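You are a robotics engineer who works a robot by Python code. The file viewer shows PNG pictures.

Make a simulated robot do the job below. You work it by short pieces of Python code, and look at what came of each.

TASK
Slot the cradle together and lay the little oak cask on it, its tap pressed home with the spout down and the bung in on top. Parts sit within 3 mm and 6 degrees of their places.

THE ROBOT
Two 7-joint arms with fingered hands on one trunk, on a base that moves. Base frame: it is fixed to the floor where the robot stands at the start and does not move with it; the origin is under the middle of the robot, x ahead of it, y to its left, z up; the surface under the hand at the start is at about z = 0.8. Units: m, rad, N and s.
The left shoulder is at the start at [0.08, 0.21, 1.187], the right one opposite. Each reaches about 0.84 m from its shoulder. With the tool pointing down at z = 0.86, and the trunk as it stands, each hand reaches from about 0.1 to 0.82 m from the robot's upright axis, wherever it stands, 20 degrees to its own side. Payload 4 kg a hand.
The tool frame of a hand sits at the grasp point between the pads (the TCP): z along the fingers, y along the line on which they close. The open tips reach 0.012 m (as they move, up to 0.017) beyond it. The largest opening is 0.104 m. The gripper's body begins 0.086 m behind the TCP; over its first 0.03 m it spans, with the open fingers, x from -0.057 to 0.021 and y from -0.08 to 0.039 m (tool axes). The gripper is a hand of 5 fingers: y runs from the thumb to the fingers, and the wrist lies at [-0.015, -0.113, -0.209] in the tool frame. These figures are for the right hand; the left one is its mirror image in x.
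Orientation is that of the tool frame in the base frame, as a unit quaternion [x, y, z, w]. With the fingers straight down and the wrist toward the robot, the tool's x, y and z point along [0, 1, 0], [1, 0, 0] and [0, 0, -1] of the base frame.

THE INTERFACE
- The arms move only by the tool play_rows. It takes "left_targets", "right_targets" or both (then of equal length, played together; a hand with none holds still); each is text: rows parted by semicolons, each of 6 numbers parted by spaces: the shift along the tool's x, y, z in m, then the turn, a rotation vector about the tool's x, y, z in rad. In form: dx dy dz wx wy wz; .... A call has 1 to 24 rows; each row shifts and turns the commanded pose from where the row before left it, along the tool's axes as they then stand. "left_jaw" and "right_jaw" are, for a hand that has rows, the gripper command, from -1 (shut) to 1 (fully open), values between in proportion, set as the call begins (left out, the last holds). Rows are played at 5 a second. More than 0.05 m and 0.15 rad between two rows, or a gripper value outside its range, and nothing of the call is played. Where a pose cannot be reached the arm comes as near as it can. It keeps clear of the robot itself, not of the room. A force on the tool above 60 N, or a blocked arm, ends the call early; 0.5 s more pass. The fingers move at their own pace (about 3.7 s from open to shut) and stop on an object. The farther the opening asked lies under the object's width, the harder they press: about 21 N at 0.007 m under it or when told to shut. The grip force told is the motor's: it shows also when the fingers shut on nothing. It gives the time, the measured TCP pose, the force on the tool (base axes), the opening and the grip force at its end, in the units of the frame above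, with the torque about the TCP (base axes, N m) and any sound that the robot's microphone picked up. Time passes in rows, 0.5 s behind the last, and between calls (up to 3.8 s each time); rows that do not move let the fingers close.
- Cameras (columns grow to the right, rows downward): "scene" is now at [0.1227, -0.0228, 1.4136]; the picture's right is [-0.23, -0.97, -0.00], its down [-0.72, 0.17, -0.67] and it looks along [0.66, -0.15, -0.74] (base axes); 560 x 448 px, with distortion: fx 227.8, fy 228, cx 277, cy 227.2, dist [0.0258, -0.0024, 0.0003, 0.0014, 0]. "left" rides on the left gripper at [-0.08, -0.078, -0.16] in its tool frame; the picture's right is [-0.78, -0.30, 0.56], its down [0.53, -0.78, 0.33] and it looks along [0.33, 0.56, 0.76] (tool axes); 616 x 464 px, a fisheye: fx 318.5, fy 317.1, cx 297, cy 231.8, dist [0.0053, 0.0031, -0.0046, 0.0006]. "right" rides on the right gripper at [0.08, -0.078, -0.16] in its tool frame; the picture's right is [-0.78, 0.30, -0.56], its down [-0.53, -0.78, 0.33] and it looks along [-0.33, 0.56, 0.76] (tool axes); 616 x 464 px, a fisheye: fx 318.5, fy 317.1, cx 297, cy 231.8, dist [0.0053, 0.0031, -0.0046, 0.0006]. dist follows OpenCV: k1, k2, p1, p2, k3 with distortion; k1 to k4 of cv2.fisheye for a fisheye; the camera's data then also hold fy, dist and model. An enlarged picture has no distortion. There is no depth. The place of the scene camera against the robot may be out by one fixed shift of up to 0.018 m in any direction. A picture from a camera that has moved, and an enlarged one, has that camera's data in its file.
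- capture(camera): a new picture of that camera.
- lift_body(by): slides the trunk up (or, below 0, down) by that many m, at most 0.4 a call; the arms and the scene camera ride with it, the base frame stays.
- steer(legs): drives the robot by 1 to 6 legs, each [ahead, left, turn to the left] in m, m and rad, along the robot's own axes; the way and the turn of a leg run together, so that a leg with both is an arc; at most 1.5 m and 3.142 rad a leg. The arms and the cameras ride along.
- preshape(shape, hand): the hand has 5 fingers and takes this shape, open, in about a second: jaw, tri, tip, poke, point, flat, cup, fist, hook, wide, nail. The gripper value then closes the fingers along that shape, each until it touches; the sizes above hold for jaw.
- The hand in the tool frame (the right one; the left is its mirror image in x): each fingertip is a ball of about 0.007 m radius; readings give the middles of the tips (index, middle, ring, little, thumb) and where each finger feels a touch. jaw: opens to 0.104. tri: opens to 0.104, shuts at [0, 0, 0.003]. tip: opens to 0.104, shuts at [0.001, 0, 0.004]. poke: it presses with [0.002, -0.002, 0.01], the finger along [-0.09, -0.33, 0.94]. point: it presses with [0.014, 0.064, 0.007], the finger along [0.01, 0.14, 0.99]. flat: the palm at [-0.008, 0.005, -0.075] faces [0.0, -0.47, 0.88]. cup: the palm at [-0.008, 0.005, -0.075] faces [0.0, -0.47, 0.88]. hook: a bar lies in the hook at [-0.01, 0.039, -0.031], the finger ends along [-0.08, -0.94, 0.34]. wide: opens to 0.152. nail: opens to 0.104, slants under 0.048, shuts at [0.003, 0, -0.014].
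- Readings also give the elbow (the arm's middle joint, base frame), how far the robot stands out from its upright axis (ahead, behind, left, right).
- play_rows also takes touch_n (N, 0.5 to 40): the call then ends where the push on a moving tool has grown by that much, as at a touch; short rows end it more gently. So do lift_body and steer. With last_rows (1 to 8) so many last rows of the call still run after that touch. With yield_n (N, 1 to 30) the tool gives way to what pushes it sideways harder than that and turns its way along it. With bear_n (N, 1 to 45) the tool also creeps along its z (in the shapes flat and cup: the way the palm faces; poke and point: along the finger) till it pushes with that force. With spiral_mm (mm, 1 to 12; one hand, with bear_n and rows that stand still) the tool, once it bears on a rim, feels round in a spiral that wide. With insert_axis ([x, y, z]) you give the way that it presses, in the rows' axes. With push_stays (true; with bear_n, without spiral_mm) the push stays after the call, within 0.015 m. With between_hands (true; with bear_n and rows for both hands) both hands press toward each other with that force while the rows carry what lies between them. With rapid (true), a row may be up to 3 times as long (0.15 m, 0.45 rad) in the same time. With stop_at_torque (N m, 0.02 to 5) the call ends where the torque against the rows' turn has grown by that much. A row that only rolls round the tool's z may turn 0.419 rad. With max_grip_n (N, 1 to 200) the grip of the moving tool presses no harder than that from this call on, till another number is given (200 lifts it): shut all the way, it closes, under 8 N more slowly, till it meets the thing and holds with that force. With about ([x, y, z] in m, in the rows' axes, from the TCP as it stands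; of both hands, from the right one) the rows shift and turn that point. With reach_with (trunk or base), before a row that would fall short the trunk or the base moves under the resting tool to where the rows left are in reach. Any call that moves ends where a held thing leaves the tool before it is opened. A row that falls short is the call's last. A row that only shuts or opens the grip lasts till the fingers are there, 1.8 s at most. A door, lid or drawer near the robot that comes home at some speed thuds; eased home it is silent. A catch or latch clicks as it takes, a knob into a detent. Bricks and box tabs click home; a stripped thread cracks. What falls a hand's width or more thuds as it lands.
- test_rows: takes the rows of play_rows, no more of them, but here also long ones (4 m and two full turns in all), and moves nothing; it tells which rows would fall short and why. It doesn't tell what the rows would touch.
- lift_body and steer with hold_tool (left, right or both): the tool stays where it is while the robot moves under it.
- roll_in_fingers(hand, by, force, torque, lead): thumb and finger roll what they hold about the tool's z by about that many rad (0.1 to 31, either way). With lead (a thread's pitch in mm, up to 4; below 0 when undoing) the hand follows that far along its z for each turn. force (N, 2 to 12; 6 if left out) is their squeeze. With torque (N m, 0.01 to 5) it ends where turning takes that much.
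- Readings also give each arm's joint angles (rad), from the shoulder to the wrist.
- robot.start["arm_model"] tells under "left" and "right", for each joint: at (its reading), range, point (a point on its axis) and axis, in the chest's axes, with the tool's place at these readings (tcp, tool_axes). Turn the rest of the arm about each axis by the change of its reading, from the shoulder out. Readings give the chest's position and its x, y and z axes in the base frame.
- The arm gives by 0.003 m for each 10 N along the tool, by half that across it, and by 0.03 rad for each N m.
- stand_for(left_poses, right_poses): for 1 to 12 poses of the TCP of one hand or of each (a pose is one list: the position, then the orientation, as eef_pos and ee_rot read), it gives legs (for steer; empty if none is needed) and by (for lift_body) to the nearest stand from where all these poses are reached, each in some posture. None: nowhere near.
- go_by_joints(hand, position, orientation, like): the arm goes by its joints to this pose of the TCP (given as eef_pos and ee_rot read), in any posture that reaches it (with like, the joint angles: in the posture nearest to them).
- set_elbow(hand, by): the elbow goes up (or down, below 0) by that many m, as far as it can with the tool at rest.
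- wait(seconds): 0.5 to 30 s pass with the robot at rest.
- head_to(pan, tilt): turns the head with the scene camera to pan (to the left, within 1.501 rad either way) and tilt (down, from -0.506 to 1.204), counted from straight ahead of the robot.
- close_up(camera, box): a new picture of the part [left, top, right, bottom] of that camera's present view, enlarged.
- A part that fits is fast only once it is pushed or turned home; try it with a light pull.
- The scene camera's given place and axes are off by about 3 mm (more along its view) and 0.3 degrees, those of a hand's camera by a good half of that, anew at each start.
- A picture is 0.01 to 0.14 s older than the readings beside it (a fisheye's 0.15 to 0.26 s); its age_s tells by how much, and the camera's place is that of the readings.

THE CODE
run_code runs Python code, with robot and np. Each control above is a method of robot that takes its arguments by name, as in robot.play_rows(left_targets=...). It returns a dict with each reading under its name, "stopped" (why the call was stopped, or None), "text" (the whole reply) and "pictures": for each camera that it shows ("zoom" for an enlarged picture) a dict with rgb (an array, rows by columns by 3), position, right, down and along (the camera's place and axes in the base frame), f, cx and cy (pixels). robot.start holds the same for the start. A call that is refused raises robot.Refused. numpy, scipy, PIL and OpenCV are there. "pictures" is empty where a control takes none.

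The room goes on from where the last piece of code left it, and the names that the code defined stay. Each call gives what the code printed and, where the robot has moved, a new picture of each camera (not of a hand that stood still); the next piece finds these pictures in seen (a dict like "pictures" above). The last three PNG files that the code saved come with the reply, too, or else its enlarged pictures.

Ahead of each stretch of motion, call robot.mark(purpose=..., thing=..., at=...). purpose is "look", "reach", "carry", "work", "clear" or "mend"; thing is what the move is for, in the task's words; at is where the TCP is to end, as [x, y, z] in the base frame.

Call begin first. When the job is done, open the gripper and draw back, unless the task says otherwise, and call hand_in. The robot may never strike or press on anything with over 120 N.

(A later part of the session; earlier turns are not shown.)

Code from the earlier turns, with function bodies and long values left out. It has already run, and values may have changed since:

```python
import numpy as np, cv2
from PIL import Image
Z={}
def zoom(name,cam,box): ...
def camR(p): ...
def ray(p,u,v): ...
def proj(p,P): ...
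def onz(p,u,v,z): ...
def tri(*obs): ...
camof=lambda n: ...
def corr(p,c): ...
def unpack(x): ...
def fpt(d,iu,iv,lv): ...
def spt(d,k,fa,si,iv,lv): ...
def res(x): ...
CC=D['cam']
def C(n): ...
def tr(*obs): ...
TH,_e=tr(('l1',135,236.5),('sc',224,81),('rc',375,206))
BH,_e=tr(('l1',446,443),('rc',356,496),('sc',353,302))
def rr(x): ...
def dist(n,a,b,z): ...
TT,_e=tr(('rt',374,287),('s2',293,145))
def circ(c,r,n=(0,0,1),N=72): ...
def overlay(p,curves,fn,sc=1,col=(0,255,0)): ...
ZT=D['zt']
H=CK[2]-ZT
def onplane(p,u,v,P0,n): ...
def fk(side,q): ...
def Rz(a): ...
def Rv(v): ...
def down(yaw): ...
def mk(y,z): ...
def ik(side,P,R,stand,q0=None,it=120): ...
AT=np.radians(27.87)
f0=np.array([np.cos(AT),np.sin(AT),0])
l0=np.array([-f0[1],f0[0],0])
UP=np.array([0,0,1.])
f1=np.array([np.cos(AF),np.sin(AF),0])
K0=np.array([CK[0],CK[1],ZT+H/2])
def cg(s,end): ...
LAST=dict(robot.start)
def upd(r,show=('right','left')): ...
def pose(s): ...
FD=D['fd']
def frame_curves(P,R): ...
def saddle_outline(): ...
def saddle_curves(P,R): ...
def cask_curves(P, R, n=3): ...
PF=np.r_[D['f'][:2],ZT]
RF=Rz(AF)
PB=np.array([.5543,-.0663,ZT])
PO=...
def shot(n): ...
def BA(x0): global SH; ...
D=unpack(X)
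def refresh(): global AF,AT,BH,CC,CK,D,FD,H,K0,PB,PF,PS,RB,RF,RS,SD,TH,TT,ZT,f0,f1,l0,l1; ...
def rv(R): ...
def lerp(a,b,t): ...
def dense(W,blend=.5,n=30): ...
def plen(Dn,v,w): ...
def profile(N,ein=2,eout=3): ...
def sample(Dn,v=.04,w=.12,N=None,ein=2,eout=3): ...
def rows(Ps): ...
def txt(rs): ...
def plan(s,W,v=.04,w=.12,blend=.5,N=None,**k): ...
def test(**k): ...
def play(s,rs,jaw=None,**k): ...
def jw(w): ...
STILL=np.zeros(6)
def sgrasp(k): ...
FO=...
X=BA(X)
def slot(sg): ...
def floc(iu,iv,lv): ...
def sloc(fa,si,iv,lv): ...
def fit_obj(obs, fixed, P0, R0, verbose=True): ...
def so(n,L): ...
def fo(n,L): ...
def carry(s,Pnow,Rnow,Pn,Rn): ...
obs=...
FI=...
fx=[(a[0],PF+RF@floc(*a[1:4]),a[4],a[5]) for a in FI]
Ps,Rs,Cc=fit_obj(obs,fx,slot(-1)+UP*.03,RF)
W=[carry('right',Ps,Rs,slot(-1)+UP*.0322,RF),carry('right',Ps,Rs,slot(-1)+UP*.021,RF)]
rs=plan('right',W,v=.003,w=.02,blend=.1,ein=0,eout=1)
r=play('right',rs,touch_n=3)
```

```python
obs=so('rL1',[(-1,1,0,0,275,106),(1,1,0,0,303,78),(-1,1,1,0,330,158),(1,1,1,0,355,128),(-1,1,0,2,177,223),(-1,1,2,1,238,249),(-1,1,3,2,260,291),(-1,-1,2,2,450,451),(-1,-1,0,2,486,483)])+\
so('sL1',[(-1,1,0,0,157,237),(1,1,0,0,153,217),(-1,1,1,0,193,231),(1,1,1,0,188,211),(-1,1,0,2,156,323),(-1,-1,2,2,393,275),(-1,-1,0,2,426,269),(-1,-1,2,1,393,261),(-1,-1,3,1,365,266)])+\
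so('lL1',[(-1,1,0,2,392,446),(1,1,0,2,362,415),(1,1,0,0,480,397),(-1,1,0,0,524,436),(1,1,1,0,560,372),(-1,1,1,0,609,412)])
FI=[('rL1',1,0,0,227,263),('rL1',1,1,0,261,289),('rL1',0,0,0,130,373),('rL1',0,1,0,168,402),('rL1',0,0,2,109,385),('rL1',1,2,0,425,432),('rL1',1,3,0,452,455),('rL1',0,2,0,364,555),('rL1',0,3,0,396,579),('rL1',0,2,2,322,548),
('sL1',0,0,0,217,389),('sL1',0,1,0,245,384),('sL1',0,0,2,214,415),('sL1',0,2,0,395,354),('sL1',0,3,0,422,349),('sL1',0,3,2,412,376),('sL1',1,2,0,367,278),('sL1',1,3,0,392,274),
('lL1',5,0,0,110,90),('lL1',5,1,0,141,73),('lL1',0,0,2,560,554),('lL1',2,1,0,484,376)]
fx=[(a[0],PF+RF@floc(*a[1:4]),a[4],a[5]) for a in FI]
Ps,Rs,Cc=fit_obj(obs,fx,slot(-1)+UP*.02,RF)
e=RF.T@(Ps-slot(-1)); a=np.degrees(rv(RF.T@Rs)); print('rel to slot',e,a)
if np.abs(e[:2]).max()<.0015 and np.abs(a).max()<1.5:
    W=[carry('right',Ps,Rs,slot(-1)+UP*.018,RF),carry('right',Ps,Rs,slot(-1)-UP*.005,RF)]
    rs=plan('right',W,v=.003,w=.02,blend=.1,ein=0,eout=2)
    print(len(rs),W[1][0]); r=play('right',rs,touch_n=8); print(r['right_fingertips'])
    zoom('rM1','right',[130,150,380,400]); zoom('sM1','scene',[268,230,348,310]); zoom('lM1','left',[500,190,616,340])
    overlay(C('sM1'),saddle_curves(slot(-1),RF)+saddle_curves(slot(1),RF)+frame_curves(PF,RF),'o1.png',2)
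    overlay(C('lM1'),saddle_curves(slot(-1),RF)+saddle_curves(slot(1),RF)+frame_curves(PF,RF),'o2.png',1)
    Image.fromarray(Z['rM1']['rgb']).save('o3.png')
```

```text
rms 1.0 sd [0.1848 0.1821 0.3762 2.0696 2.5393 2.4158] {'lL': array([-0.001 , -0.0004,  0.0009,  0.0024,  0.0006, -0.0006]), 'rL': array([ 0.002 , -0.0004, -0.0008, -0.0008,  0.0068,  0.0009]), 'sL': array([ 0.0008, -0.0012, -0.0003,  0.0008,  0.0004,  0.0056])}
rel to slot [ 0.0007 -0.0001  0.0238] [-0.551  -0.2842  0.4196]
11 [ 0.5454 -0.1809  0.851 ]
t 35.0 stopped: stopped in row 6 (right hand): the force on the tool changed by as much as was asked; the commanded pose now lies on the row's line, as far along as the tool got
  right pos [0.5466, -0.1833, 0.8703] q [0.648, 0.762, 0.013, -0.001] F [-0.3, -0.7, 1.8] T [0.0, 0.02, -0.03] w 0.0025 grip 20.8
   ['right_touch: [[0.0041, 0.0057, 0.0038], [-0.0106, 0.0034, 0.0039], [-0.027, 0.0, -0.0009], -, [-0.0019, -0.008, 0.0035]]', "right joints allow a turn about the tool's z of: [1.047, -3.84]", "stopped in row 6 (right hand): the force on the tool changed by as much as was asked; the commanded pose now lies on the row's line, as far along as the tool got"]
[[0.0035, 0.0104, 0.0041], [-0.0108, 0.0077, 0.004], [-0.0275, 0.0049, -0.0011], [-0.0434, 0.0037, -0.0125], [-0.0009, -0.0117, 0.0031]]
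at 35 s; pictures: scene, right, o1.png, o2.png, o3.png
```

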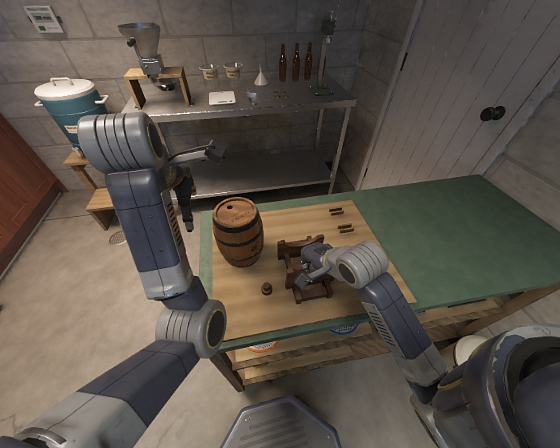

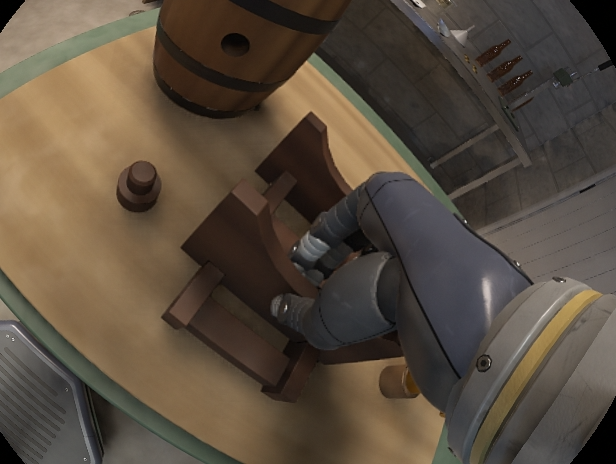

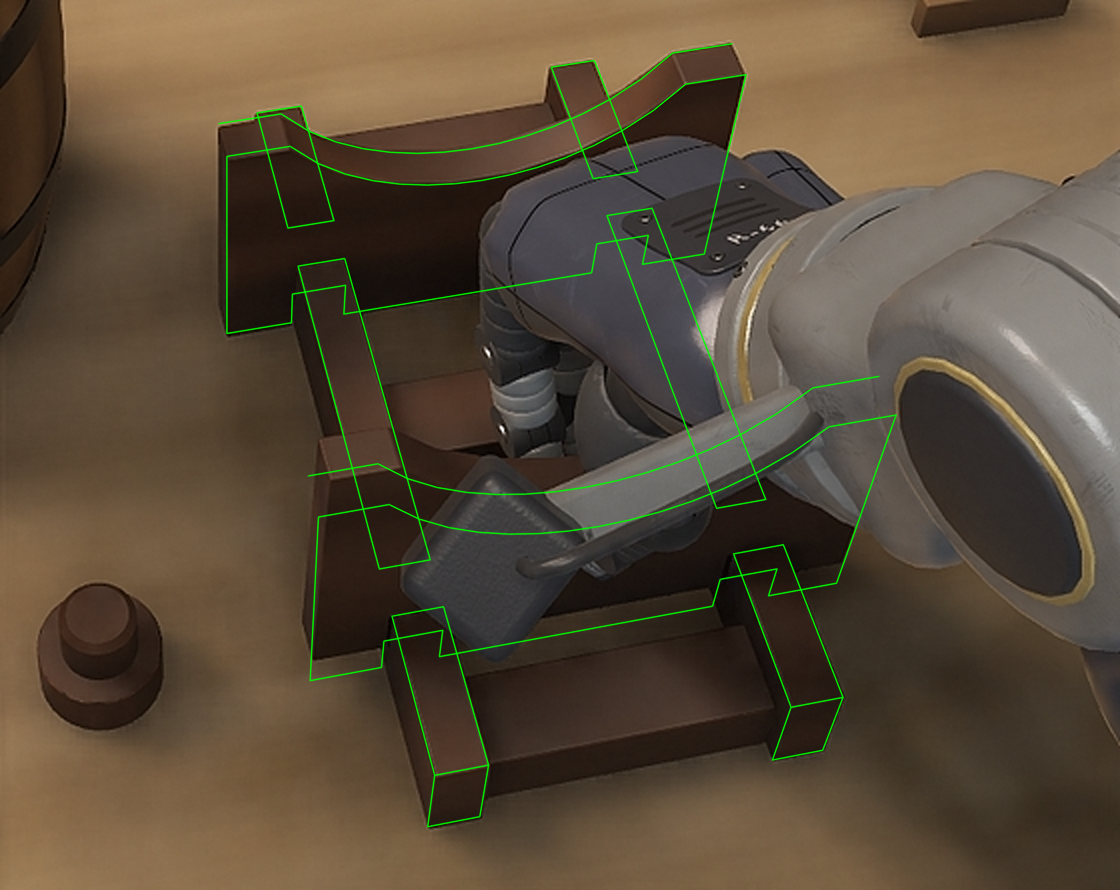

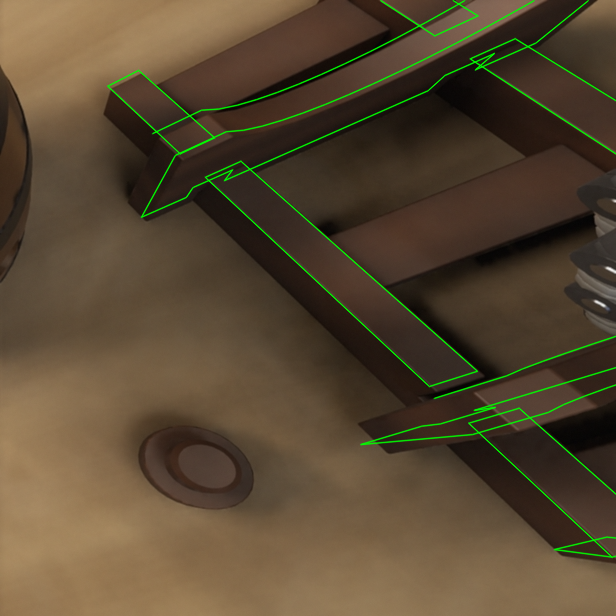

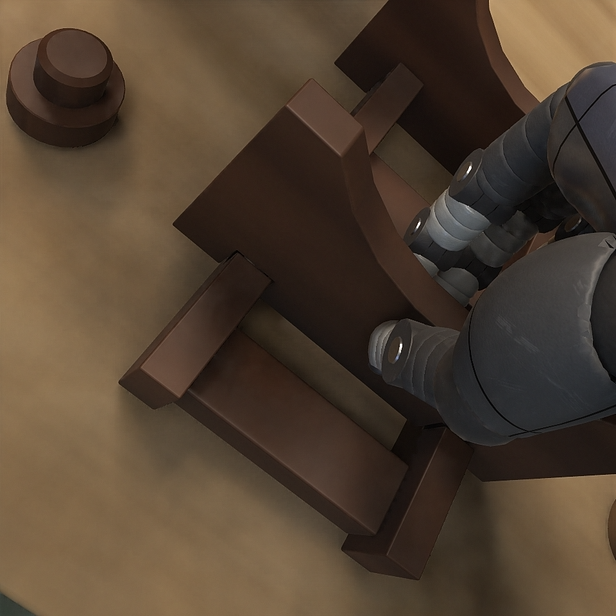

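```python
obs=so('rM1',[(-1,1,0,0,286,105),(1,1,0,0,311,77),(-1,1,1,0,340,157),(1,1,1,0,364,128),(-1,1,0,2,172,224),(-1,1,2,1,237,250),(-1,1,2,2,219,264),(-1,-1,0,2,482,481)])+\
so('sM1',[(-1,1,0,0,163.5,239),(1,1,0,0,159.5,219),(-1,1,1,0,200,233),(1,1,1,0,195,213),(-1,1,0,2,156,330)])
FI=[('rM1',1,0,0,237,255),('rM1',1,1,0,272,282),('rM1',0,0,0,139,368),('rM1',0,1,0,178,398),('rM1',0,0,2,117,382),('rM1',0,2,0,386,555),('rM1',0,3,0,419,581),('rM1',0,2,2,340,548),
('sM1',0,0,0,217,389),('sM1',0,1,0,245,384),('sM1',0,0,2,214,415),('sM1',0,2,0,395,354),('sM1',0,3,0,422,349),('sM1',0,3,2,412,376)]
fx=[(a[0],PF+RF@floc(*a[1:4]),a[4],a[5]) for a in FI]
Ps,Rs,Cc=fit_obj(obs,fx,slot(-1)+UP*.014,RF)
e=RF.T@(Ps-slot(-1)); a=np.degrees(rv(RF.T@Rs)); print('rel to slot',e,a)
print(LAST['right_joint angles'],LAST['right_elbow'])
def bright(n,fn,g=.55): Image.fromarray((255*(Z[n]['rgb']/255.)**g).astype(np.uint8)).save(fn)
zoom('rM2','right',[180,245,240,305]); zoom('rM3','right',[275,325,335,385]); zoom('sM2','scene',[305,265,340,300])
bright('rM2','o1.png');bright('rM3','o2.png');bright('lM1','o3.png')
```

```text
rms 0.76 sd [0.3489 0.2631 0.833  2.8358 4.4949 3.8045] {'rM': array([ 0.0011, -0.0012,  0.0004,  0.0002,  0.0018,  0.0031]), 'sM': array([-0.0002, -0.0005, -0.0001,  0.0006, -0.0001,  0.0005])}
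rel to slot [-0.0006  0.0005  0.0129] [1.8249 2.2894 0.9161]
[1.328, 0.363, -1.475, 2.133, 0.311, -1.471, 0.19] [0.2055, -0.319, 0.9054]
at 35 s; pictures: o1.png, o2.png, o3.png
```

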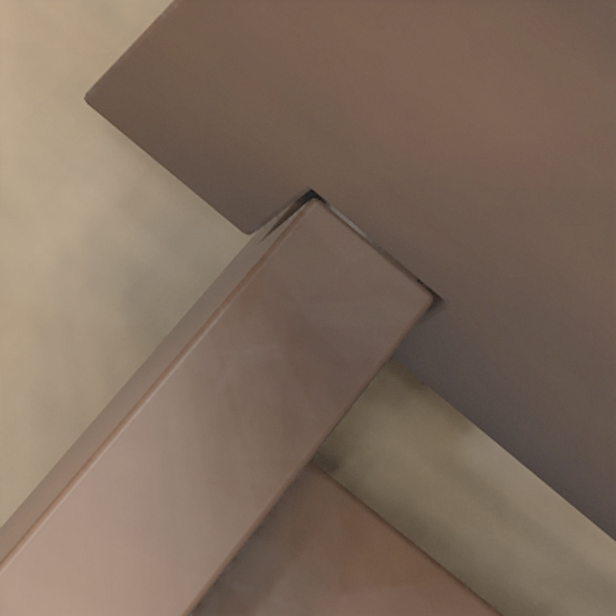

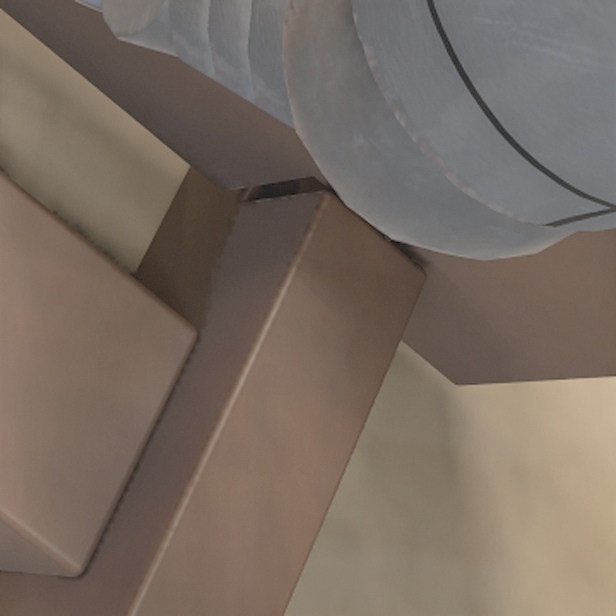

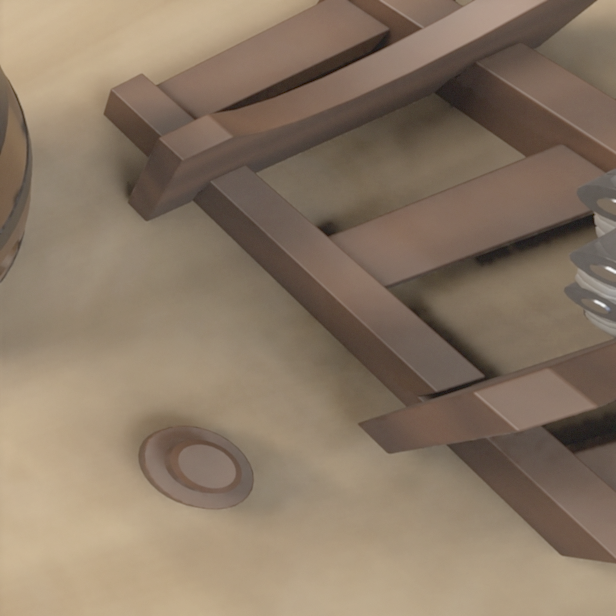

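```python
W=[carry('right',Ps,Rs,slot(-1)+UP*.0145+f1*.0003,RF@Rv(np.radians([.8,1.2,-.3]))),carry('right',Ps,Rs,slot(-1)-UP*.005+f1*.0003,RF@Rv(np.radians([0,.6,-.3])))]
rs=plan('right',W[:1],v=.002,w=.015,ein=0,eout=0)+[STILL]+rows(sample(dense(W),.0025,.02,ein=1,eout=1))
print(len(rs),W[0][0],W[1][0]); r=play('right',rs,touch_n=8); print(r['right_fingertips'])
zoom('rN1','right',[130,150,380,400]); zoom('sN1','scene',[268,230,348,310]); zoom('lN1','left',[500,190,616,340])
overlay(C('sN1'),saddle_curves(slot(-1),RF)+saddle_curves(slot(1),RF)+frame_curves(PF,RF),'o1.png',2)
bright('rN1','o2.png');bright('lN1','o3.png')
```

```text
13 [ 0.5468 -0.183   0.8717] [ 0.5464 -0.1824  0.8521]
t 38.3 stopped: stopped in row 13 (right hand): the force on the tool changed by as much as was asked; the commanded pose now lies on the row's line, as far along as the tool got
  right pos [0.5455, -0.1798, 0.8576] q [0.653, 0.757, 0.01, 0.017] F [0.2, -0.6, 1.5] T [0.07, -0.01, 0.06] w 0.0014 grip 20.7
   ['right_touch: [[0.0085, 0.0046, 0.0035], [-0.0109, 0.0028, 0.0042], [-0.0276, 0.0006, 0.0006], [-0.0422, -0.0006, -0.0125], [-0.0013, -0.008, 0.0028]]', "right joints allow a turn about the tool's z of: [1.047, -3.84]", "stopped in row 13 (right hand): the force on the tool changed by as much as was asked; the commanded pose now lies on the row's line, as far along as the tool got"]
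[[0.0093, 0.009, 0.0045], [-0.0108, 0.0077, 0.004], [-0.028, 0.0058, 0.0011], [-0.0425, 0.0042, -0.0116], [0.0002, -0.0133, 0.0027]]
at 38 s; pictures: scene, right, o1.png, o2.png, o3.png
```

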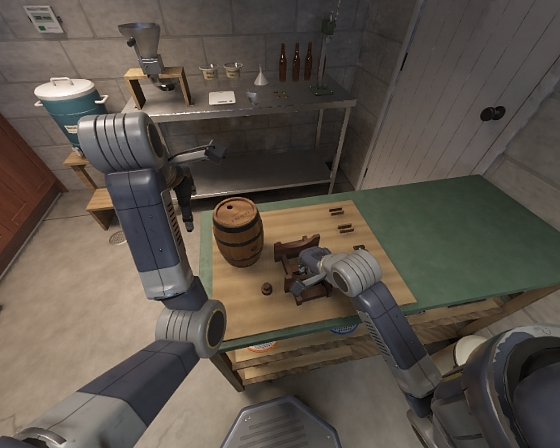

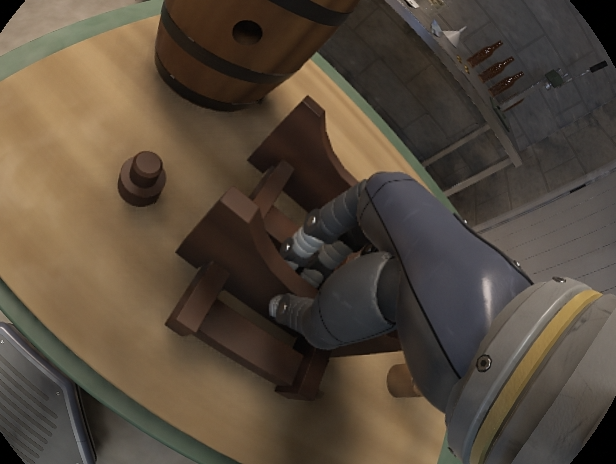

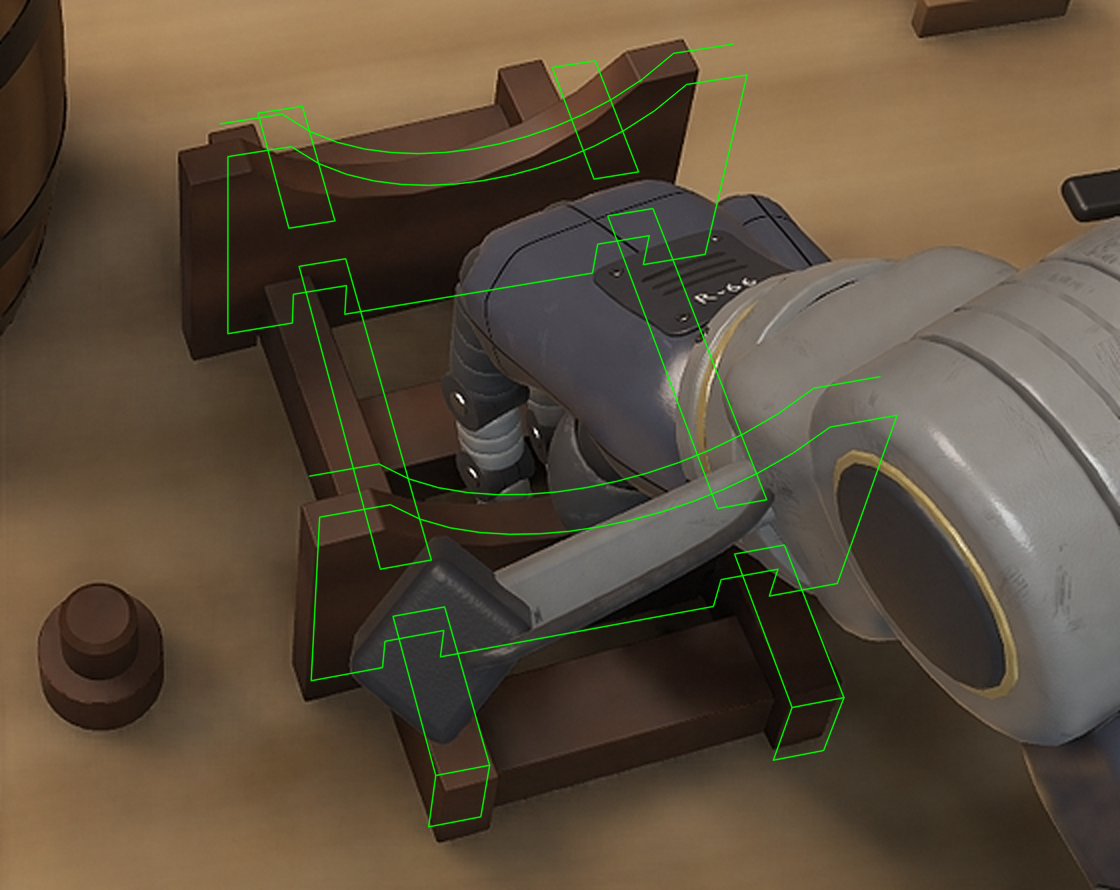

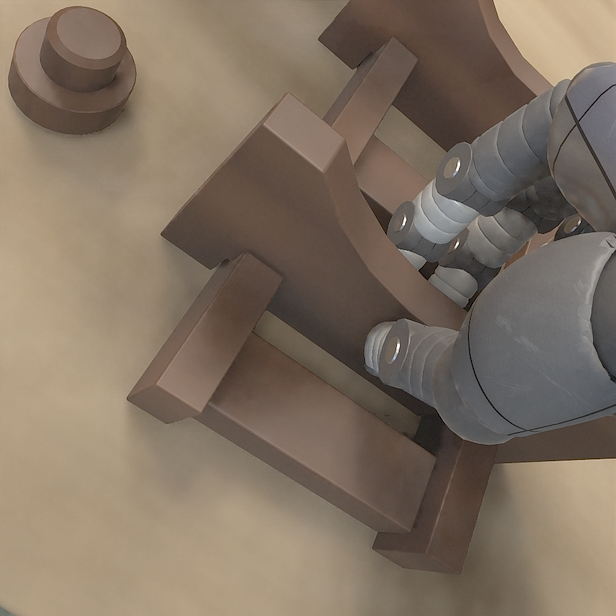

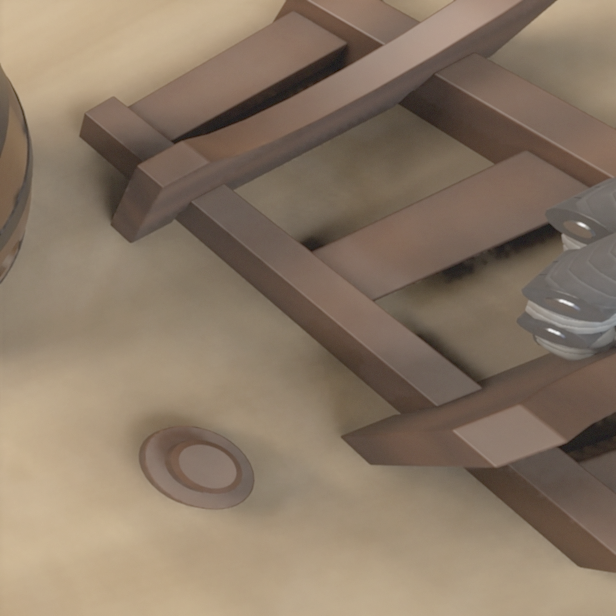

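```python
obs=so('rN1',[(-1,1,0,0,262,123),(1,1,0,0,287,92),(-1,1,1,0,323,172),(1,1,1,0,345,139),(-1,1,0,2,160,234),(-1,1,2,2,212,269),(-1,-1,0,2,494,464)])+\
so('sN1',[(-1,1,0,0,156,274),(1,1,0,0,150.5,253),(-1,1,1,0,192,265),(1,1,1,0,185,244),(-1,1,0,2,152,351)])+\
so('lN1',[(-1,1,0,2,371,464),(1,1,0,2,340,437),(1,1,0,0,452,431),(-1,1,0,0,497,467),(1,1,1,0,518,405),(-1,1,1,0,567,441)])
fx=[('rN1',PB+UP*.0336,88,36),('sN1',PB+UP*.0336,49,309),('lN1',PB+UP*.0336,209,467)]
Ps,Rs,Cc=fit_obj(obs,fx,slot(-1),RF); print(Ps-UP*ZT,np.degrees(rv(Rs)))
FI=[('rN1',1,0,0,246,251),('rN1',1,1,0,283,278),('rN1',0,0,0,155,384),('rN1',0,1,0,200,414),('rN1',0,0,2,126,398),('rN1',0,2,0,427,553),('rN1',0,3,0,461,575),('rN1',0,2,2,372,546),('rN1',3,0,0,394,36),('rN1',3,1,0,418,59),
('sN1',0,0,0,222,396),('sN1',0,1,0,249,389),('sN1',0,0,2,219,421),('sN1',0,2,0,396,352),('sN1',0,3,0,422,345),('sN1',5,0,0,104,66),('sN1',5,1,0,127,62),('sN1',5,2,0,249,34),('sN1',5,3,0,271,29),
('lN1',5,0,0,86,113),('lN1',5,1,0,114,97),('lN1',0,0,2,583,567),('lN1',3,0,0,190,203),('lN1',3,1,0,223,185),('lN1',3,2,0,434,74),('lN1',3,3,0,474,53)]
Pf,Rf,Cc=fit_obj([(a[0],floc(*a[1:4]),a[4],a[5]) for a in FI],fx,PF,RF); print(Pf-UP*ZT,np.degrees(rv(Rf)))
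print('saddle in frame',Rf.T@(Ps-Pf),np.degrees(rv(Rf.T@Rs)))
```

```text
rms 0.8 sd [0.3737 0.2886 0.5524 2.4357 2.6663 3.9605] {'lN': array([-0.0006, -0.0011,  0.0006,  0.0028, -0.0006, -0.0007]), 'rN': array([ 0.0016, -0.0017,  0.0007,  0.0014, -0.0002,  0.0008]), 'sN': array([-0.0002, -0.0003,  0.0002,  0.0009, -0.0003, -0.0003])}
[ 0.5486 -0.1852  0.0015] [-0.2691 -1.6627  2.8692]
rms 0.88 sd [0.2974 0.2807 0.5176 3.9404 2.8319 1.74  ] {'lN': array([-0.0008, -0.0013,  0.0001,  0.0039, -0.0011, -0.0001]), 'rN': array([ 0.002 , -0.0014, -0.0006,  0.0008,  0.0006,  0.001 ]), 'sN': array([-0.    , -0.0004,  0.0006,  0.0005, -0.0007, -0.0017])}
('sN1', array([-0.1043, -0.0382,  0.0289]), 396, 352) [ 0.085  -2.7848]
('sN1', array([-0.1043, -0.0515,  0.0289]), 422, 345) [-0.8558 -2.6677]
[ 0.6018 -0.1834  0.0012] [ 0.0217 -0.248   2.5366]
saddle in frame [-0.0533  0.0005  0.0005] [-0.3212 -1.4078  0.3337]
at 38 s; pictures: none, as the robot has not moved
```

```python
PF0,RF0=PF.copy(),RF.copy()
PF=np.r_[Pf[:2],ZT]; AF=rv(Rf)[2]; RF=Rz(AF); f1=RF[:,0]; l1=RF[:,1]
def hand_spheres(s,w):
    ty=w/2+.007; S=[]
    for x,z in [(.006,.003),(-.011,.004),(-.028,0),(-.043,-.014)]:
        a=np.array([x,ty,z,.007]); b=np.array([x,.032+.5*(ty-.007),-.035+min(z,0)*.7,.011]); c=np.array([x,.026,-.075,.016])
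        S+=[a,(a+b)/2,b,(b+c)/2,c]
    a=np.array([0,-ty,.002,.007]); b=np.array([0,-.03-.35*(ty-.007),-.055,.018]); c=np.array([0,-.035,-.1,.024])
    S+=[a,a*.66+b*.34,a*.33+b*.67,b,c]
    for t in [.05,.08,.11]: S.append(np.array([-.015,-.113+.602*t,-.209+.798*t,.042]))
    for x in (-.035,0): S.append(np.array([x,0,-.1,.026]))
    S+=[np.array([-.015,-.113,-.209,.058]),np.array([.08,-.078,-.165,.027])]
    S=np.array(S)
    if s=='left': S[:,0]*=-1
    return S
def sd_box(Q,P,R,h):
    q=np.abs((Q-P)@R)-h; return np.linalg.norm(np.maximum(q,0),axis=1)+np.minimum(q.max(1),0)
def sd_cyl(Q,P,R,rad,hh,bul=0):
    q=(Q-P)@R; rr_=rad-bul*np.minimum(1,(q[:,2]/hh)**2); d=np.c_[np.linalg.norm(q[:,:2],axis=1)-rr_,np.abs(q[:,2])-hh]
    return np.linalg.norm(np.maximum(d,0),axis=1)+np.minimum(d.max(1),0)
I3=np.eye(3)
OB={'table':lambda Q:sd_box(Q,np.array([.68,-.6,ZT-.05]),I3,np.array([.26,.735,.05])),
'cask':lambda Q:sd_cyl(Q,K0,I3,.0705,H/2,.012),
'frame':lambda Q:sd_box(Q,PF+UP*.0145,RF,np.array([.105,.052,.0145])),
'sadF':lambda Q:sd_box(Q,slot(1)+UP*.041,RF,np.array([.006,.072,.041])),
'sadN':lambda Q:sd_box(Q,slot(-1)+UP*.041,RF,np.array([.006,.072,.041])),
'tap':lambda Q:sd_cyl(Q,np.r_[TT[:2],.86],I3,.0125,.046),
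'bung':lambda Q:sd_cyl(Q,PB+UP*.017,I3,.016,.017)}
def clear(s,Ps_,w,skip=()):
    S=hand_spheres(s,w); out={}
    for k,f in OB.items():
        if k in skip: continue
        d=np.array([f(S[:,:3]@R.T+p)-S[:,3] for p,R in Ps_]); i,j=np.unravel_index(d.argmin(),d.shape); out[k]=(round(float(d.min()),3),int(i),int(j))
    print(s,{k:v for k,v in out.items() if v[0]<.06})
sh=dict(zip(SH,X[54:].reshape(-1,6))); Cs=lambda n:corr(Z[n],CC[camof(n)]+sh[shot(n)])
SP=tri((Cs('rt'),250,473),(Cs('s2'),321,248),(Cs('rB3'),195,541)); H1=tri((Cs('rt'),343,153),(Cs('s2'),213,124),(Cs('rB3'),329,108)); H2=tri((Cs('rt'),479,234),(Cs('s2'),296,113),(Cs('rB3'),505,196))
print(SP,H1,H2); hm=(H1[0]+H2[0])/2; ASP=np.degrees(np.arctan2(*(SP[0]-hm)[1::-1])); print('spout dir',ASP,np.degrees(np.arctan2(*(H1[0]-H2[0])[1::-1])))
RTAP=down(ASP-90); gT=np.r_[TT[:2],.885]+RTAP@[.002,0,0]
tau=np.radians(8)
def caskgrip(s,gap=0):
    sg=1 if s=='right' else -1
    return K0-sg*l0*(.064+gap)+UP*.012, mk(f0,sg*l0*np.cos(tau)-UP*np.sin(tau))
p,R=pose('right'); pl,Rl=pose('left')
DR=dense([(p,R),(p+UP*.11,R),(gT+UP*.10,RTAP),(gT+UP*.06,RTAP)],[(.45,.3),(.2,.9)])
Lp=caskgrip('left',.04); DL=dense([(pl,Rl),(np.array([.64,.125,1.0]),lerp((pl,Rl),Lp,.6)[1]),Lp])
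PR=sample(DR,.04,.125); N=len(PR)-1; PL=sample(DL,.04,.125,N=N); print(N,len(sample(DL,.04,.125))-1)
clear('right',PR,.045,('sadN',)); clear('left',PL,.104)
t=test(right=rows(PR),left=rows(PL))
RIN=down(np.degrees(AT)-90); gIn=TH+UP*.04+RIN@[.002,0,0]
Wr=[(p,R),(p+UP*.11,R),(gT+UP*.06,RTAP),(gT,RTAP),(gT+UP*.1,RTAP),lerp((gT+UP*.2,RTAP),(gIn+UP*.07,RIN),.5),(gIn+UP*.06,RIN),(gIn,RIN)]
Wl=[(pl,Rl),DL[45],Lp,Lp,Lp,Lp,Lp,Lp]
t=test(right=rows(Wr),left=rows(Wl))
```

```text
(array([ 0.5307, -0.3481,  0.8898]), [0.1, 0.3, 0.2]) (array([ 0.5923, -0.3338,  0.8932]), [0.8, 0.5, 0.3]) (array([ 0.5918, -0.3658,  0.8926]), [0.6, 0.2, 0.5])
spout dir 178.3519704197902 89.03831975305104
16 15
right {'table': (0.033, 0, 20), 'frame': (0.004, 0, 20), 'sadF': (0.049, 0, 17), 'tap': (0.033, 16, 5)}
left {'table': (0.059, 16, 15), 'cask': (0.039, 16, 0)}
every row is in reach
left fingertips at the last pose, as now bent (base frame): [[0.711, 0.1, 0.927], [0.711, 0.102, 0.91], [0.709, 0.108, 0.894], [0.697, 0.125, 0.882], [0.607, 0.047, 0.921]]
right fingertips at the last pose, as now bent (base frame): [[0.555, -0.34, 0.941], [0.575, -0.342, 0.941], [0.592, -0.345, 0.944], [0.606, -0.346, 0.957], [0.563, -0.363, 0.942]]
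every row is in reach
left fingertips at the last pose, as now bent (base frame): [[0.711, 0.1, 0.927], [0.711, 0.102, 0.91], [0.709, 0.108, 0.894], [0.697, 0.125, 0.882], [0.607, 0.047, 0.921]]
right fingertips at the last pose, as now bent (base frame): [[0.747, -0.006, 1.033], [0.729, -0.014, 1.033], [0.713, -0.021, 1.036], [0.7, -0.026, 1.049], [0.729, 0.009, 1.034]]
at 38 s; pictures: scene
```

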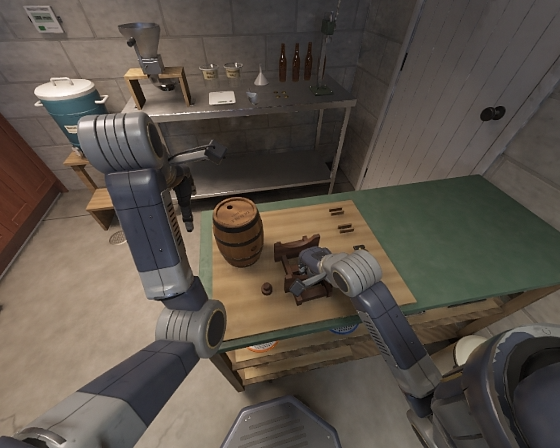

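```python
def play2(rr_,rl_,jr=None,jl=None,**k):
    for i in range(0,len(rr_),24):
        a=dict(right_targets=txt(rr_[i:i+24]),left_targets=txt(rl_[i:i+24]))
        if i==0:
            if jr is not None: a['right_jaw']=jr
            if jl is not None: a['left_jaw']=jl
        r=upd(robot.play_rows(**a,**k))
        extra=[l for l in r['text'].split('\n') if not l.startswith(('clock','left_e','right_e','left_c','right_c','left_torque','right_torque','left_g','right_g','left_s','right_s','left_j','right_j','left_finger_f','right_finger_f','left_fingertips','right_fingertips','trunk','robot x','stands','chest a','head','at '))]
        print('  ',extra)
        if r['stopped']: break
    return r
p,R=pose('right')
robot.mark(purpose='clear',thing='second cradle saddle',at=(p+UP*.09).round(4).tolist())
r=play('right',[STILL],jaw=jw(.036))
p,R=pose('right'); pl,Rl=pose('left')
DR=dense([(p,R),(p+UP*.11,R),(gT+UP*.10,RTAP),(gT+UP*.06,RTAP)],[(.45,.3),(.2,.9)])
DL=dense([(pl,Rl),(np.array([.64,.125,1.0]),lerp((pl,Rl),Lp,.6)[1]),Lp])
PR=sample(DR,.04,.125); N=len(PR)-1; PL=sample(DL,.04,.125,N=N)
robot.mark(purpose='reach',thing='tap (right hand); side of the cask (left hand)',at=gT.round(4).tolist())
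r=play2(rows(PR),rows(PL),jl=jw(.08))
if not r['stopped']:
    r=upd(robot.preshape(shape='tri',hand='right')); print(r['right_fingertips'],r['right_joint angles'],r['left_joint angles'],r['left_elbow'],r['right_elbow'])
print(gT+UP*.06,Lp[0])
zoom('rO1','right',[150,150,400,400]); zoom('sO1','scene',[262,225,352,315])
```

```text
t 39.7 stopped: None
  right pos [0.5459, -0.18, 0.8572] q [0.654, 0.756, 0.011, 0.018] F [0.1, -0.3, 0.9] T [-0.03, 0.01, -0.02] w 0.0368 grip 0.1
   ['left_mean force: [-0.1, -0.22, 0.0]', 'right_mean force: [0.06, 0.11, 0.65]', "right joints allow a turn about the tool's z of: [1.047, -3.84]"]
t 44.1 stopped: None
  right pos [0.5656, -0.3497, 0.9469] q [0.015, 1.0, 0.0, -0.001] F [0.2, 0.1, 0.0] T [0.0, 0.01, 0.02] w 0.037 grip 0.1
  left pos [0.6586, 0.0762, 0.9232] q [0.39, 0.647, -0.339, 0.561] F [-0.6, -1.1, 0.2] T [-0.01, -0.02, -0.01] w 0.0779 grip 0.3
   ["left joints allow a turn about the tool's z of: [0.0, 0.0]", "right joints allow a turn about the tool's z of: [4.014, -1.745]", 'chest position: [0.1227, -0.0003, 1.1883]']
t 45.0 stopped: None
  right pos [0.5657, -0.3497, 0.9469] q [0.015, 1.0, 0.0, -0.001] F [0.1, -0.3, 0.2] T [-0.01, -0.01, 0.01] w 0.0989 grip 0.2
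  left pos [0.6581, 0.0766, 0.9228] q [0.39, 0.647, -0.339, 0.561] F [0.4, 0.2, -0.1] T [0.0, -0.01, 0.0] w 0.0779 grip 0.1
[[0.009, 0.0573, 0.0037], [-0.0092, 0.0576, 0.0043], [-0.025, -0.0071, -0.0528], [-0.037, -0.0086, -0.0581], [-0.0001, -0.058, 0.0026]] [1.173, 1.176, -1.131, 1.302, 1.719, -1.799, -1.405] [-1.038, -0.117, 0.949, 1.726, 1.136, -0.387, 0.443] [0.1619, 0.2423, 0.8903] [0.2931, -0.4711, 1.0638]
[ 0.5642 -0.3492  0.945 ] [0.6586 0.076  0.9213]
at 45 s; pictures: scene, right, left, 117_zoom.png, 118_zoom.png
```

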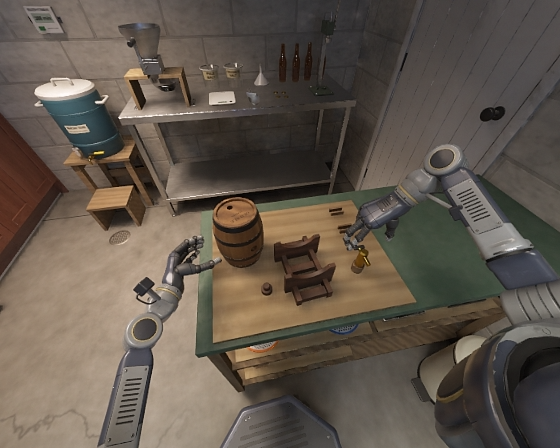

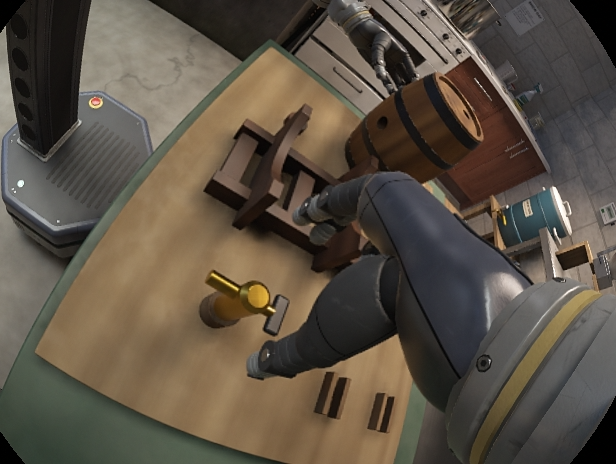

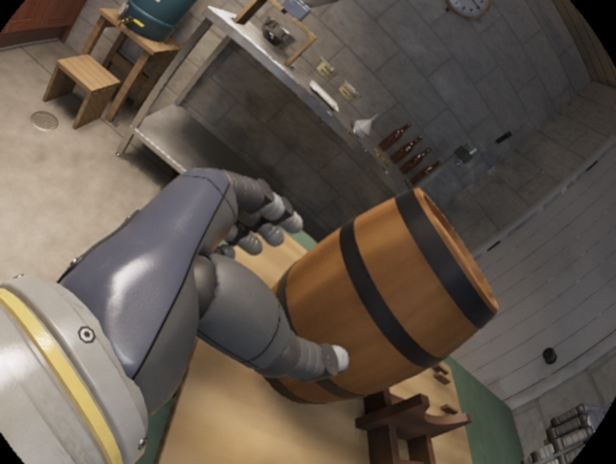

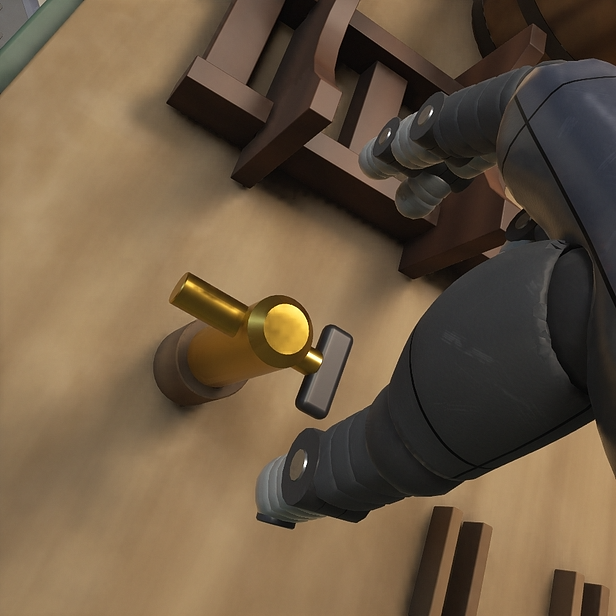

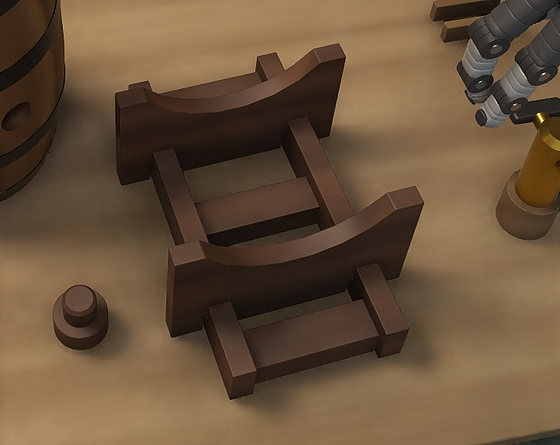

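```python
FO+=[('rI1',1,0,0,193,289),('rI1',1,1,0,227,311),('rI1',0,0,0,111,401),('rI1',0,1,0,150,423),('rI1',0,0,2,95,407),('rI1',1,2,0,389,425),('rI1',1,3,0,417,443),('rI1',0,2,0,338,541),('rI1',0,3,0,368,560),('rI1',0,2,2,304,534),
('rE1',3,0,0,176,321),('rE1',3,1,0,209,337),('rE1',3,2,0,386,429),('rE1',3,3,0,413,442),('rE1',4,0,0,195,286),('rE1',4,1,0,226,302)]
PO['bung']+=[('rI2',340.5,236.5),('rE2',314,285),('sO1',79.5,300)]; PO['bh']+=[('rI3',317,320),('sO1',16,116)]; PO['tt']+=[('rO1',286,328)]
X=BA(X); refresh(); print(D['cam'])
for k,v in zip(SH,X[54:].reshape(-1,6)): print(k,v)
def cradle_obs(n,FL,SL): return [(n,floc(*a[:3]),a[3],a[4]) for a in FL]+[(n,sloc(*a[1:5])+[a[0]*FD[1],0,0],a[5],a[6]) for a in SL]
obs=cradle_obs('sO1',[(0,0,0,232,377),(0,1,0,256,371),(0,0,2,230,400),(0,2,0,386,335),(0,3,0,409,328),(0,3,2,401,352),(5,2,0,256,56),(5,3,0,276,52),(5,0,0,129,84),(5,1,0,149,81)],[])+cradle_obs('rO1',[(0,3,2,165,103),(0,2,0,197,56),(0,3,0,187,76)],[])
fx=[('sO1',X[42:45],79.5,300),('sO1',BH,16,116),('rO1',TT,286,328)]
Pf,Rf,Cc=fit_obj(obs,fx,Pf,Rf); print(Pf-UP*ZT,np.degrees(rv(Rf)))
for sg,L,L2 in [(-1,[(-1,1,0,0,173,267),(1,1,0,0,168,248),(-1,1,1,0,205,259),(1,1,1,0,199,240),(-1,1,0,2,170,338),(-1,-1,0,0,424,203),(1,-1,0,0,416,186),(1,-1,1,0,387,193),(-1,-1,0,2,400,276)],[(-1,-1,0,2,230,177),(1,-1,0,2,249,187),(1,-1,0,0,331,121),(-1,-1,0,0,309,108)]),
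 (1,[(-1,1,0,0,119,109),(1,1,0,0,115,94),(-1,1,0,2,121,186),(-1,-1,0,0,345,56),(1,-1,0,0,339,42),(1,-1,1,0,314,48),(-1,-1,1,0,320,62)],[(-1,-1,0,2,397,271),(1,-1,0,2,412,279),(1,1,0,0,547,34),(-1,1,0,0,533,25)])]:
    P_,R_,_=fit_obj(so('sO1',L)+so('rO1',L2),[(n,Pf+Rf@l,u,v) for n,l,u,v in obs],Pf+Rf[:,0]*sg*.055,Rf,False); print(sg,Rf.T@(P_-Pf),np.degrees(rv(Rf.T@R_)))
PF=np.r_[Pf[:2],ZT]; AF=rv(Rf)[2]; RF=Rz(AF); f1=RF[:,0]; l1=RF[:,1]
print('tap from this view',onz(C('rO1'),286,328,TT[2]))
```

```text
rms 0.6774680611687625 3.907136064550798
sd [1.6782 0.7315 0.7872 1.7533]
ZT 0.8139553358542564 frame [ 0.6004 -0.1907 -0.0383] [0.1045 0.0549 0.0135 0.0516 0.0382 0.0289 0.0138] 
sad [ 0.7228 -0.3852 -0.0365  0.8124 -0.3886 -0.0379] [0.0113 0.0717 0.0546 0.0527 0.0372 0.082  0.0142] 
bung [ 0.5558 -0.0646  0.8475] TH [ 0.7316 -0.0021  0.9972] BH [ 0.644  -0.0482  0.9084] TT [ 0.5643 -0.349   0.9049] 
CK [ 0.706  -0.0155  1.003   0.0582] H 0.18902482532788278 AT 27.76447226737787 RB 0.07011009679637722 tap off 0.02893841042981227
{'right': array([ 0.0001,  0.0017, -0.0017,  0.002 ,  0.0005,  0.0011]), 'left': array([-0.0004,  0.0023,  0.0007,  0.002 , -0.0022,  0.0029]), 'scene': array([-0.0001, -0.0113, -0.0052,  0.002 , -0.0027,  0.0016])}
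l0 [-0.0002  0.0002  0.001   0.0002 -0.0002  0.0001]
lB [ 0.0001  0.0002 -0.0007 -0.     -0.      0.0002]
r0 [ 0.0004 -0.0003  0.0009  0.0007 -0.0004  0.0002]
rB [-0.0003  0.0001 -0.0003 -0.0004  0.0003  0.0003]
rC [-0.      0.0005  0.0015  0.0003  0.0005 -0.0008]
rE [-0.0007  0.0006 -0.0008 -0.0002 -0.0005 -0.    ]
rI [ 0.0008 -0.0013 -0.0015  0.0001  0.0001  0.0005]
rO [-0.0001  0.0006 -0.0001 -0.0002 -0.     -0.    ]
s0 [-0.      0.      0.0002  0.     -0.0001  0.0002]
sB [ 0.0001  0.     -0.0004 -0.0001  0.     -0.0001]
sO [-0.0001 -0.0001  0.0002  0.0001 -0.      0.    ]
rms 0.49 sd [0.4863 0.5263 0.8522 7.9679 4.0704 2.7344] {'rO': array([-0.0001,  0.0005, -0.    , -0.0005,  0.0006,  0.0003]), 'sO': array([-0.    , -0.    ,  0.0002, -0.    ,  0.0001,  0.0004])}
[ 0.6006 -0.1838 -0.0006] [-0.4348 -0.1255  2.2709]
-1 [-0.055   0.0009  0.0007] [ 0.3434 -0.0081  0.1158]
1 [0.0532 0.0006 0.0004] [ 0.0158  0.5243 -0.0694]
tap from this view [ 0.5642 -0.3483  0.9049]
at 45 s; pictures: none, as the robot has not moved
```

```python
RTAP=down(88.5); gT=np.array([.5643,-.3486,.886])+RTAP@[.0005,0,0]
robot.mark(purpose='reach',thing='tap',at=gT.round(4).tolist())
rs=plan('right',[(gT,RTAP)],v=.014); print(len(rs))
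r=play('right',rs,jaw=jw(.045)); print(gT)
if not r['stopped'] and np.linalg.norm(pose('right')[0]-gT)<.004 and np.linalg.norm(r['right_contact_force'])<3:
    r=play('right',[STILL],jaw=-1); print(r['right_fingertips'])
zoom('rP1','right',[190,200,390,400]); zoom('sP1','scene',[330,222,390,282])
```

```text
7
t 46.9 stopped: None
  right pos [0.5623, -0.3486, 0.8858] q [0.015, 1.0, 0.0, -0.001] F [0.6, -0.3, -0.1] T [0.01, 0.01, 0.01] w 0.0447 grip 0.1
   ["right joints allow a turn about the tool's z of: [2.793, -1.745]"]
[ 0.5638 -0.3486  0.886 ]
t 48.9 stopped: None
  right pos [0.5617, -0.3486, 0.8848] q [0.015, 1.0, 0.0, -0.001] F [1.1, 1.5, -0.6] T [0.02, -0.02, 0.02] w 0.0174 grip 16.1
   ['left_mean force: [-0.07, -0.12, 0.11]', 'right_mean force: [0.19, 0.17, 0.09]', 'right_touch: [[0.005, 0.0089, 0.0039], [-0.0077, 0.0099, 0.004], -, -, [0.0005, -0.0131, 0.0019]]', "right joints allow a turn about the tool's z of: [2.793, -1.745]"]
[[0.0083, 0.0125, 0.0041], [-0.0088, 0.0146, 0.0043], [-0.0252, -0.0069, -0.0603], [-0.0364, -0.0084, -0.0671], [0.0007, -0.0177, 0.0027]]
at 49 s; pictures: scene, right, 122_zoom.png, 123_zoom.png
```

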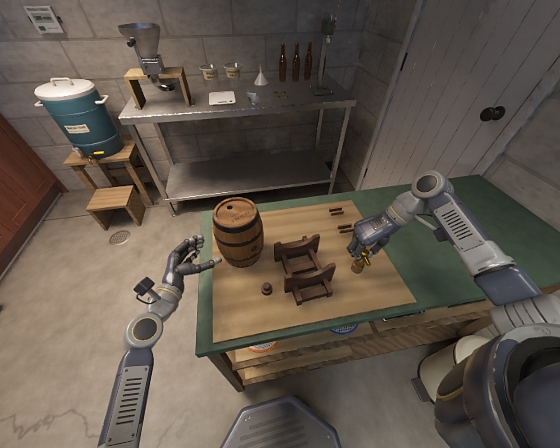

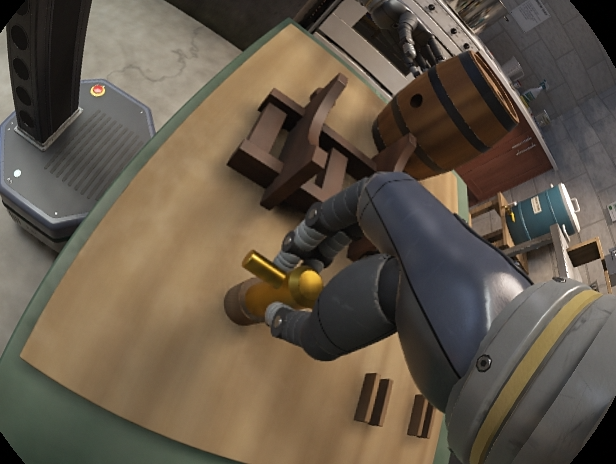

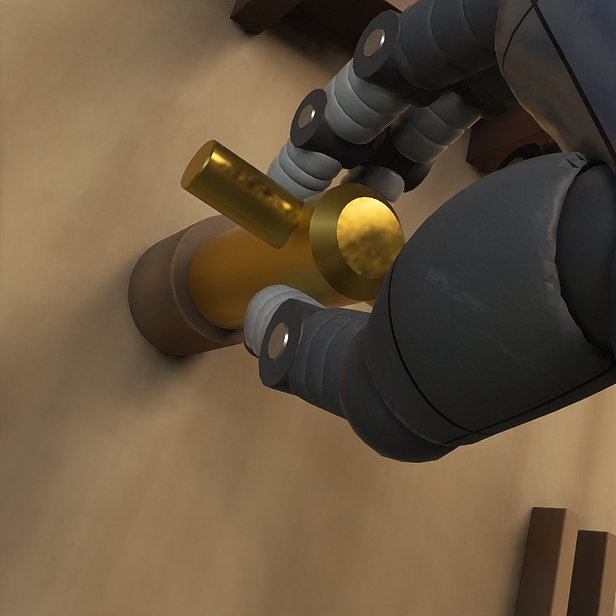

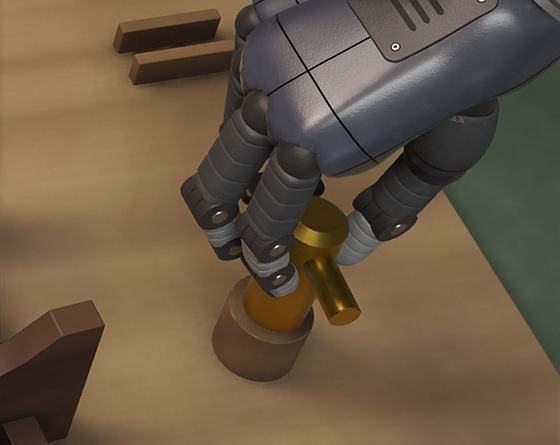

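```python
p,R=pose('right'); TAPG=(p.copy(),R.copy())
robot.mark(purpose='carry',thing='tap',at=(TH+UP*.075).round(4).tolist())
rs=plan('right',[(p+UP*.06,R)],v=.015,ein=3,eout=1); print(len(rs))
r=play('right',rs); print(r['right_fingertips'])
zoom('rQ1','right',[190,200,390,400]); zoom('sQ1','scene',[335,212,395,277])
```

```text
7
t 50.7 stopped: None
  right pos [0.5615, -0.3467, 0.9457] q [0.015, 1.0, 0.0, -0.001] F [-0.6, 0.7, -1.6] T [0.03, -0.01, 0.02] w 0.0163 grip 20.9
   ['right_touch: [[0.0061, 0.0089, 0.0049], [-0.0062, 0.0097, 0.0035], -, -, [0.0001, -0.0121, 0.0018]]', "right joints allow a turn about the tool's z of: [4.014, -1.745]"]
[[0.0078, 0.0121, 0.004], [-0.008, 0.0141, 0.0044], [-0.0251, -0.0051, -0.0662], [-0.0374, -0.0065, -0.0698], [0.0007, -0.0177, 0.0027]]
at 51 s; pictures: scene, right, 126_zoom.png, 127_zoom.png
```

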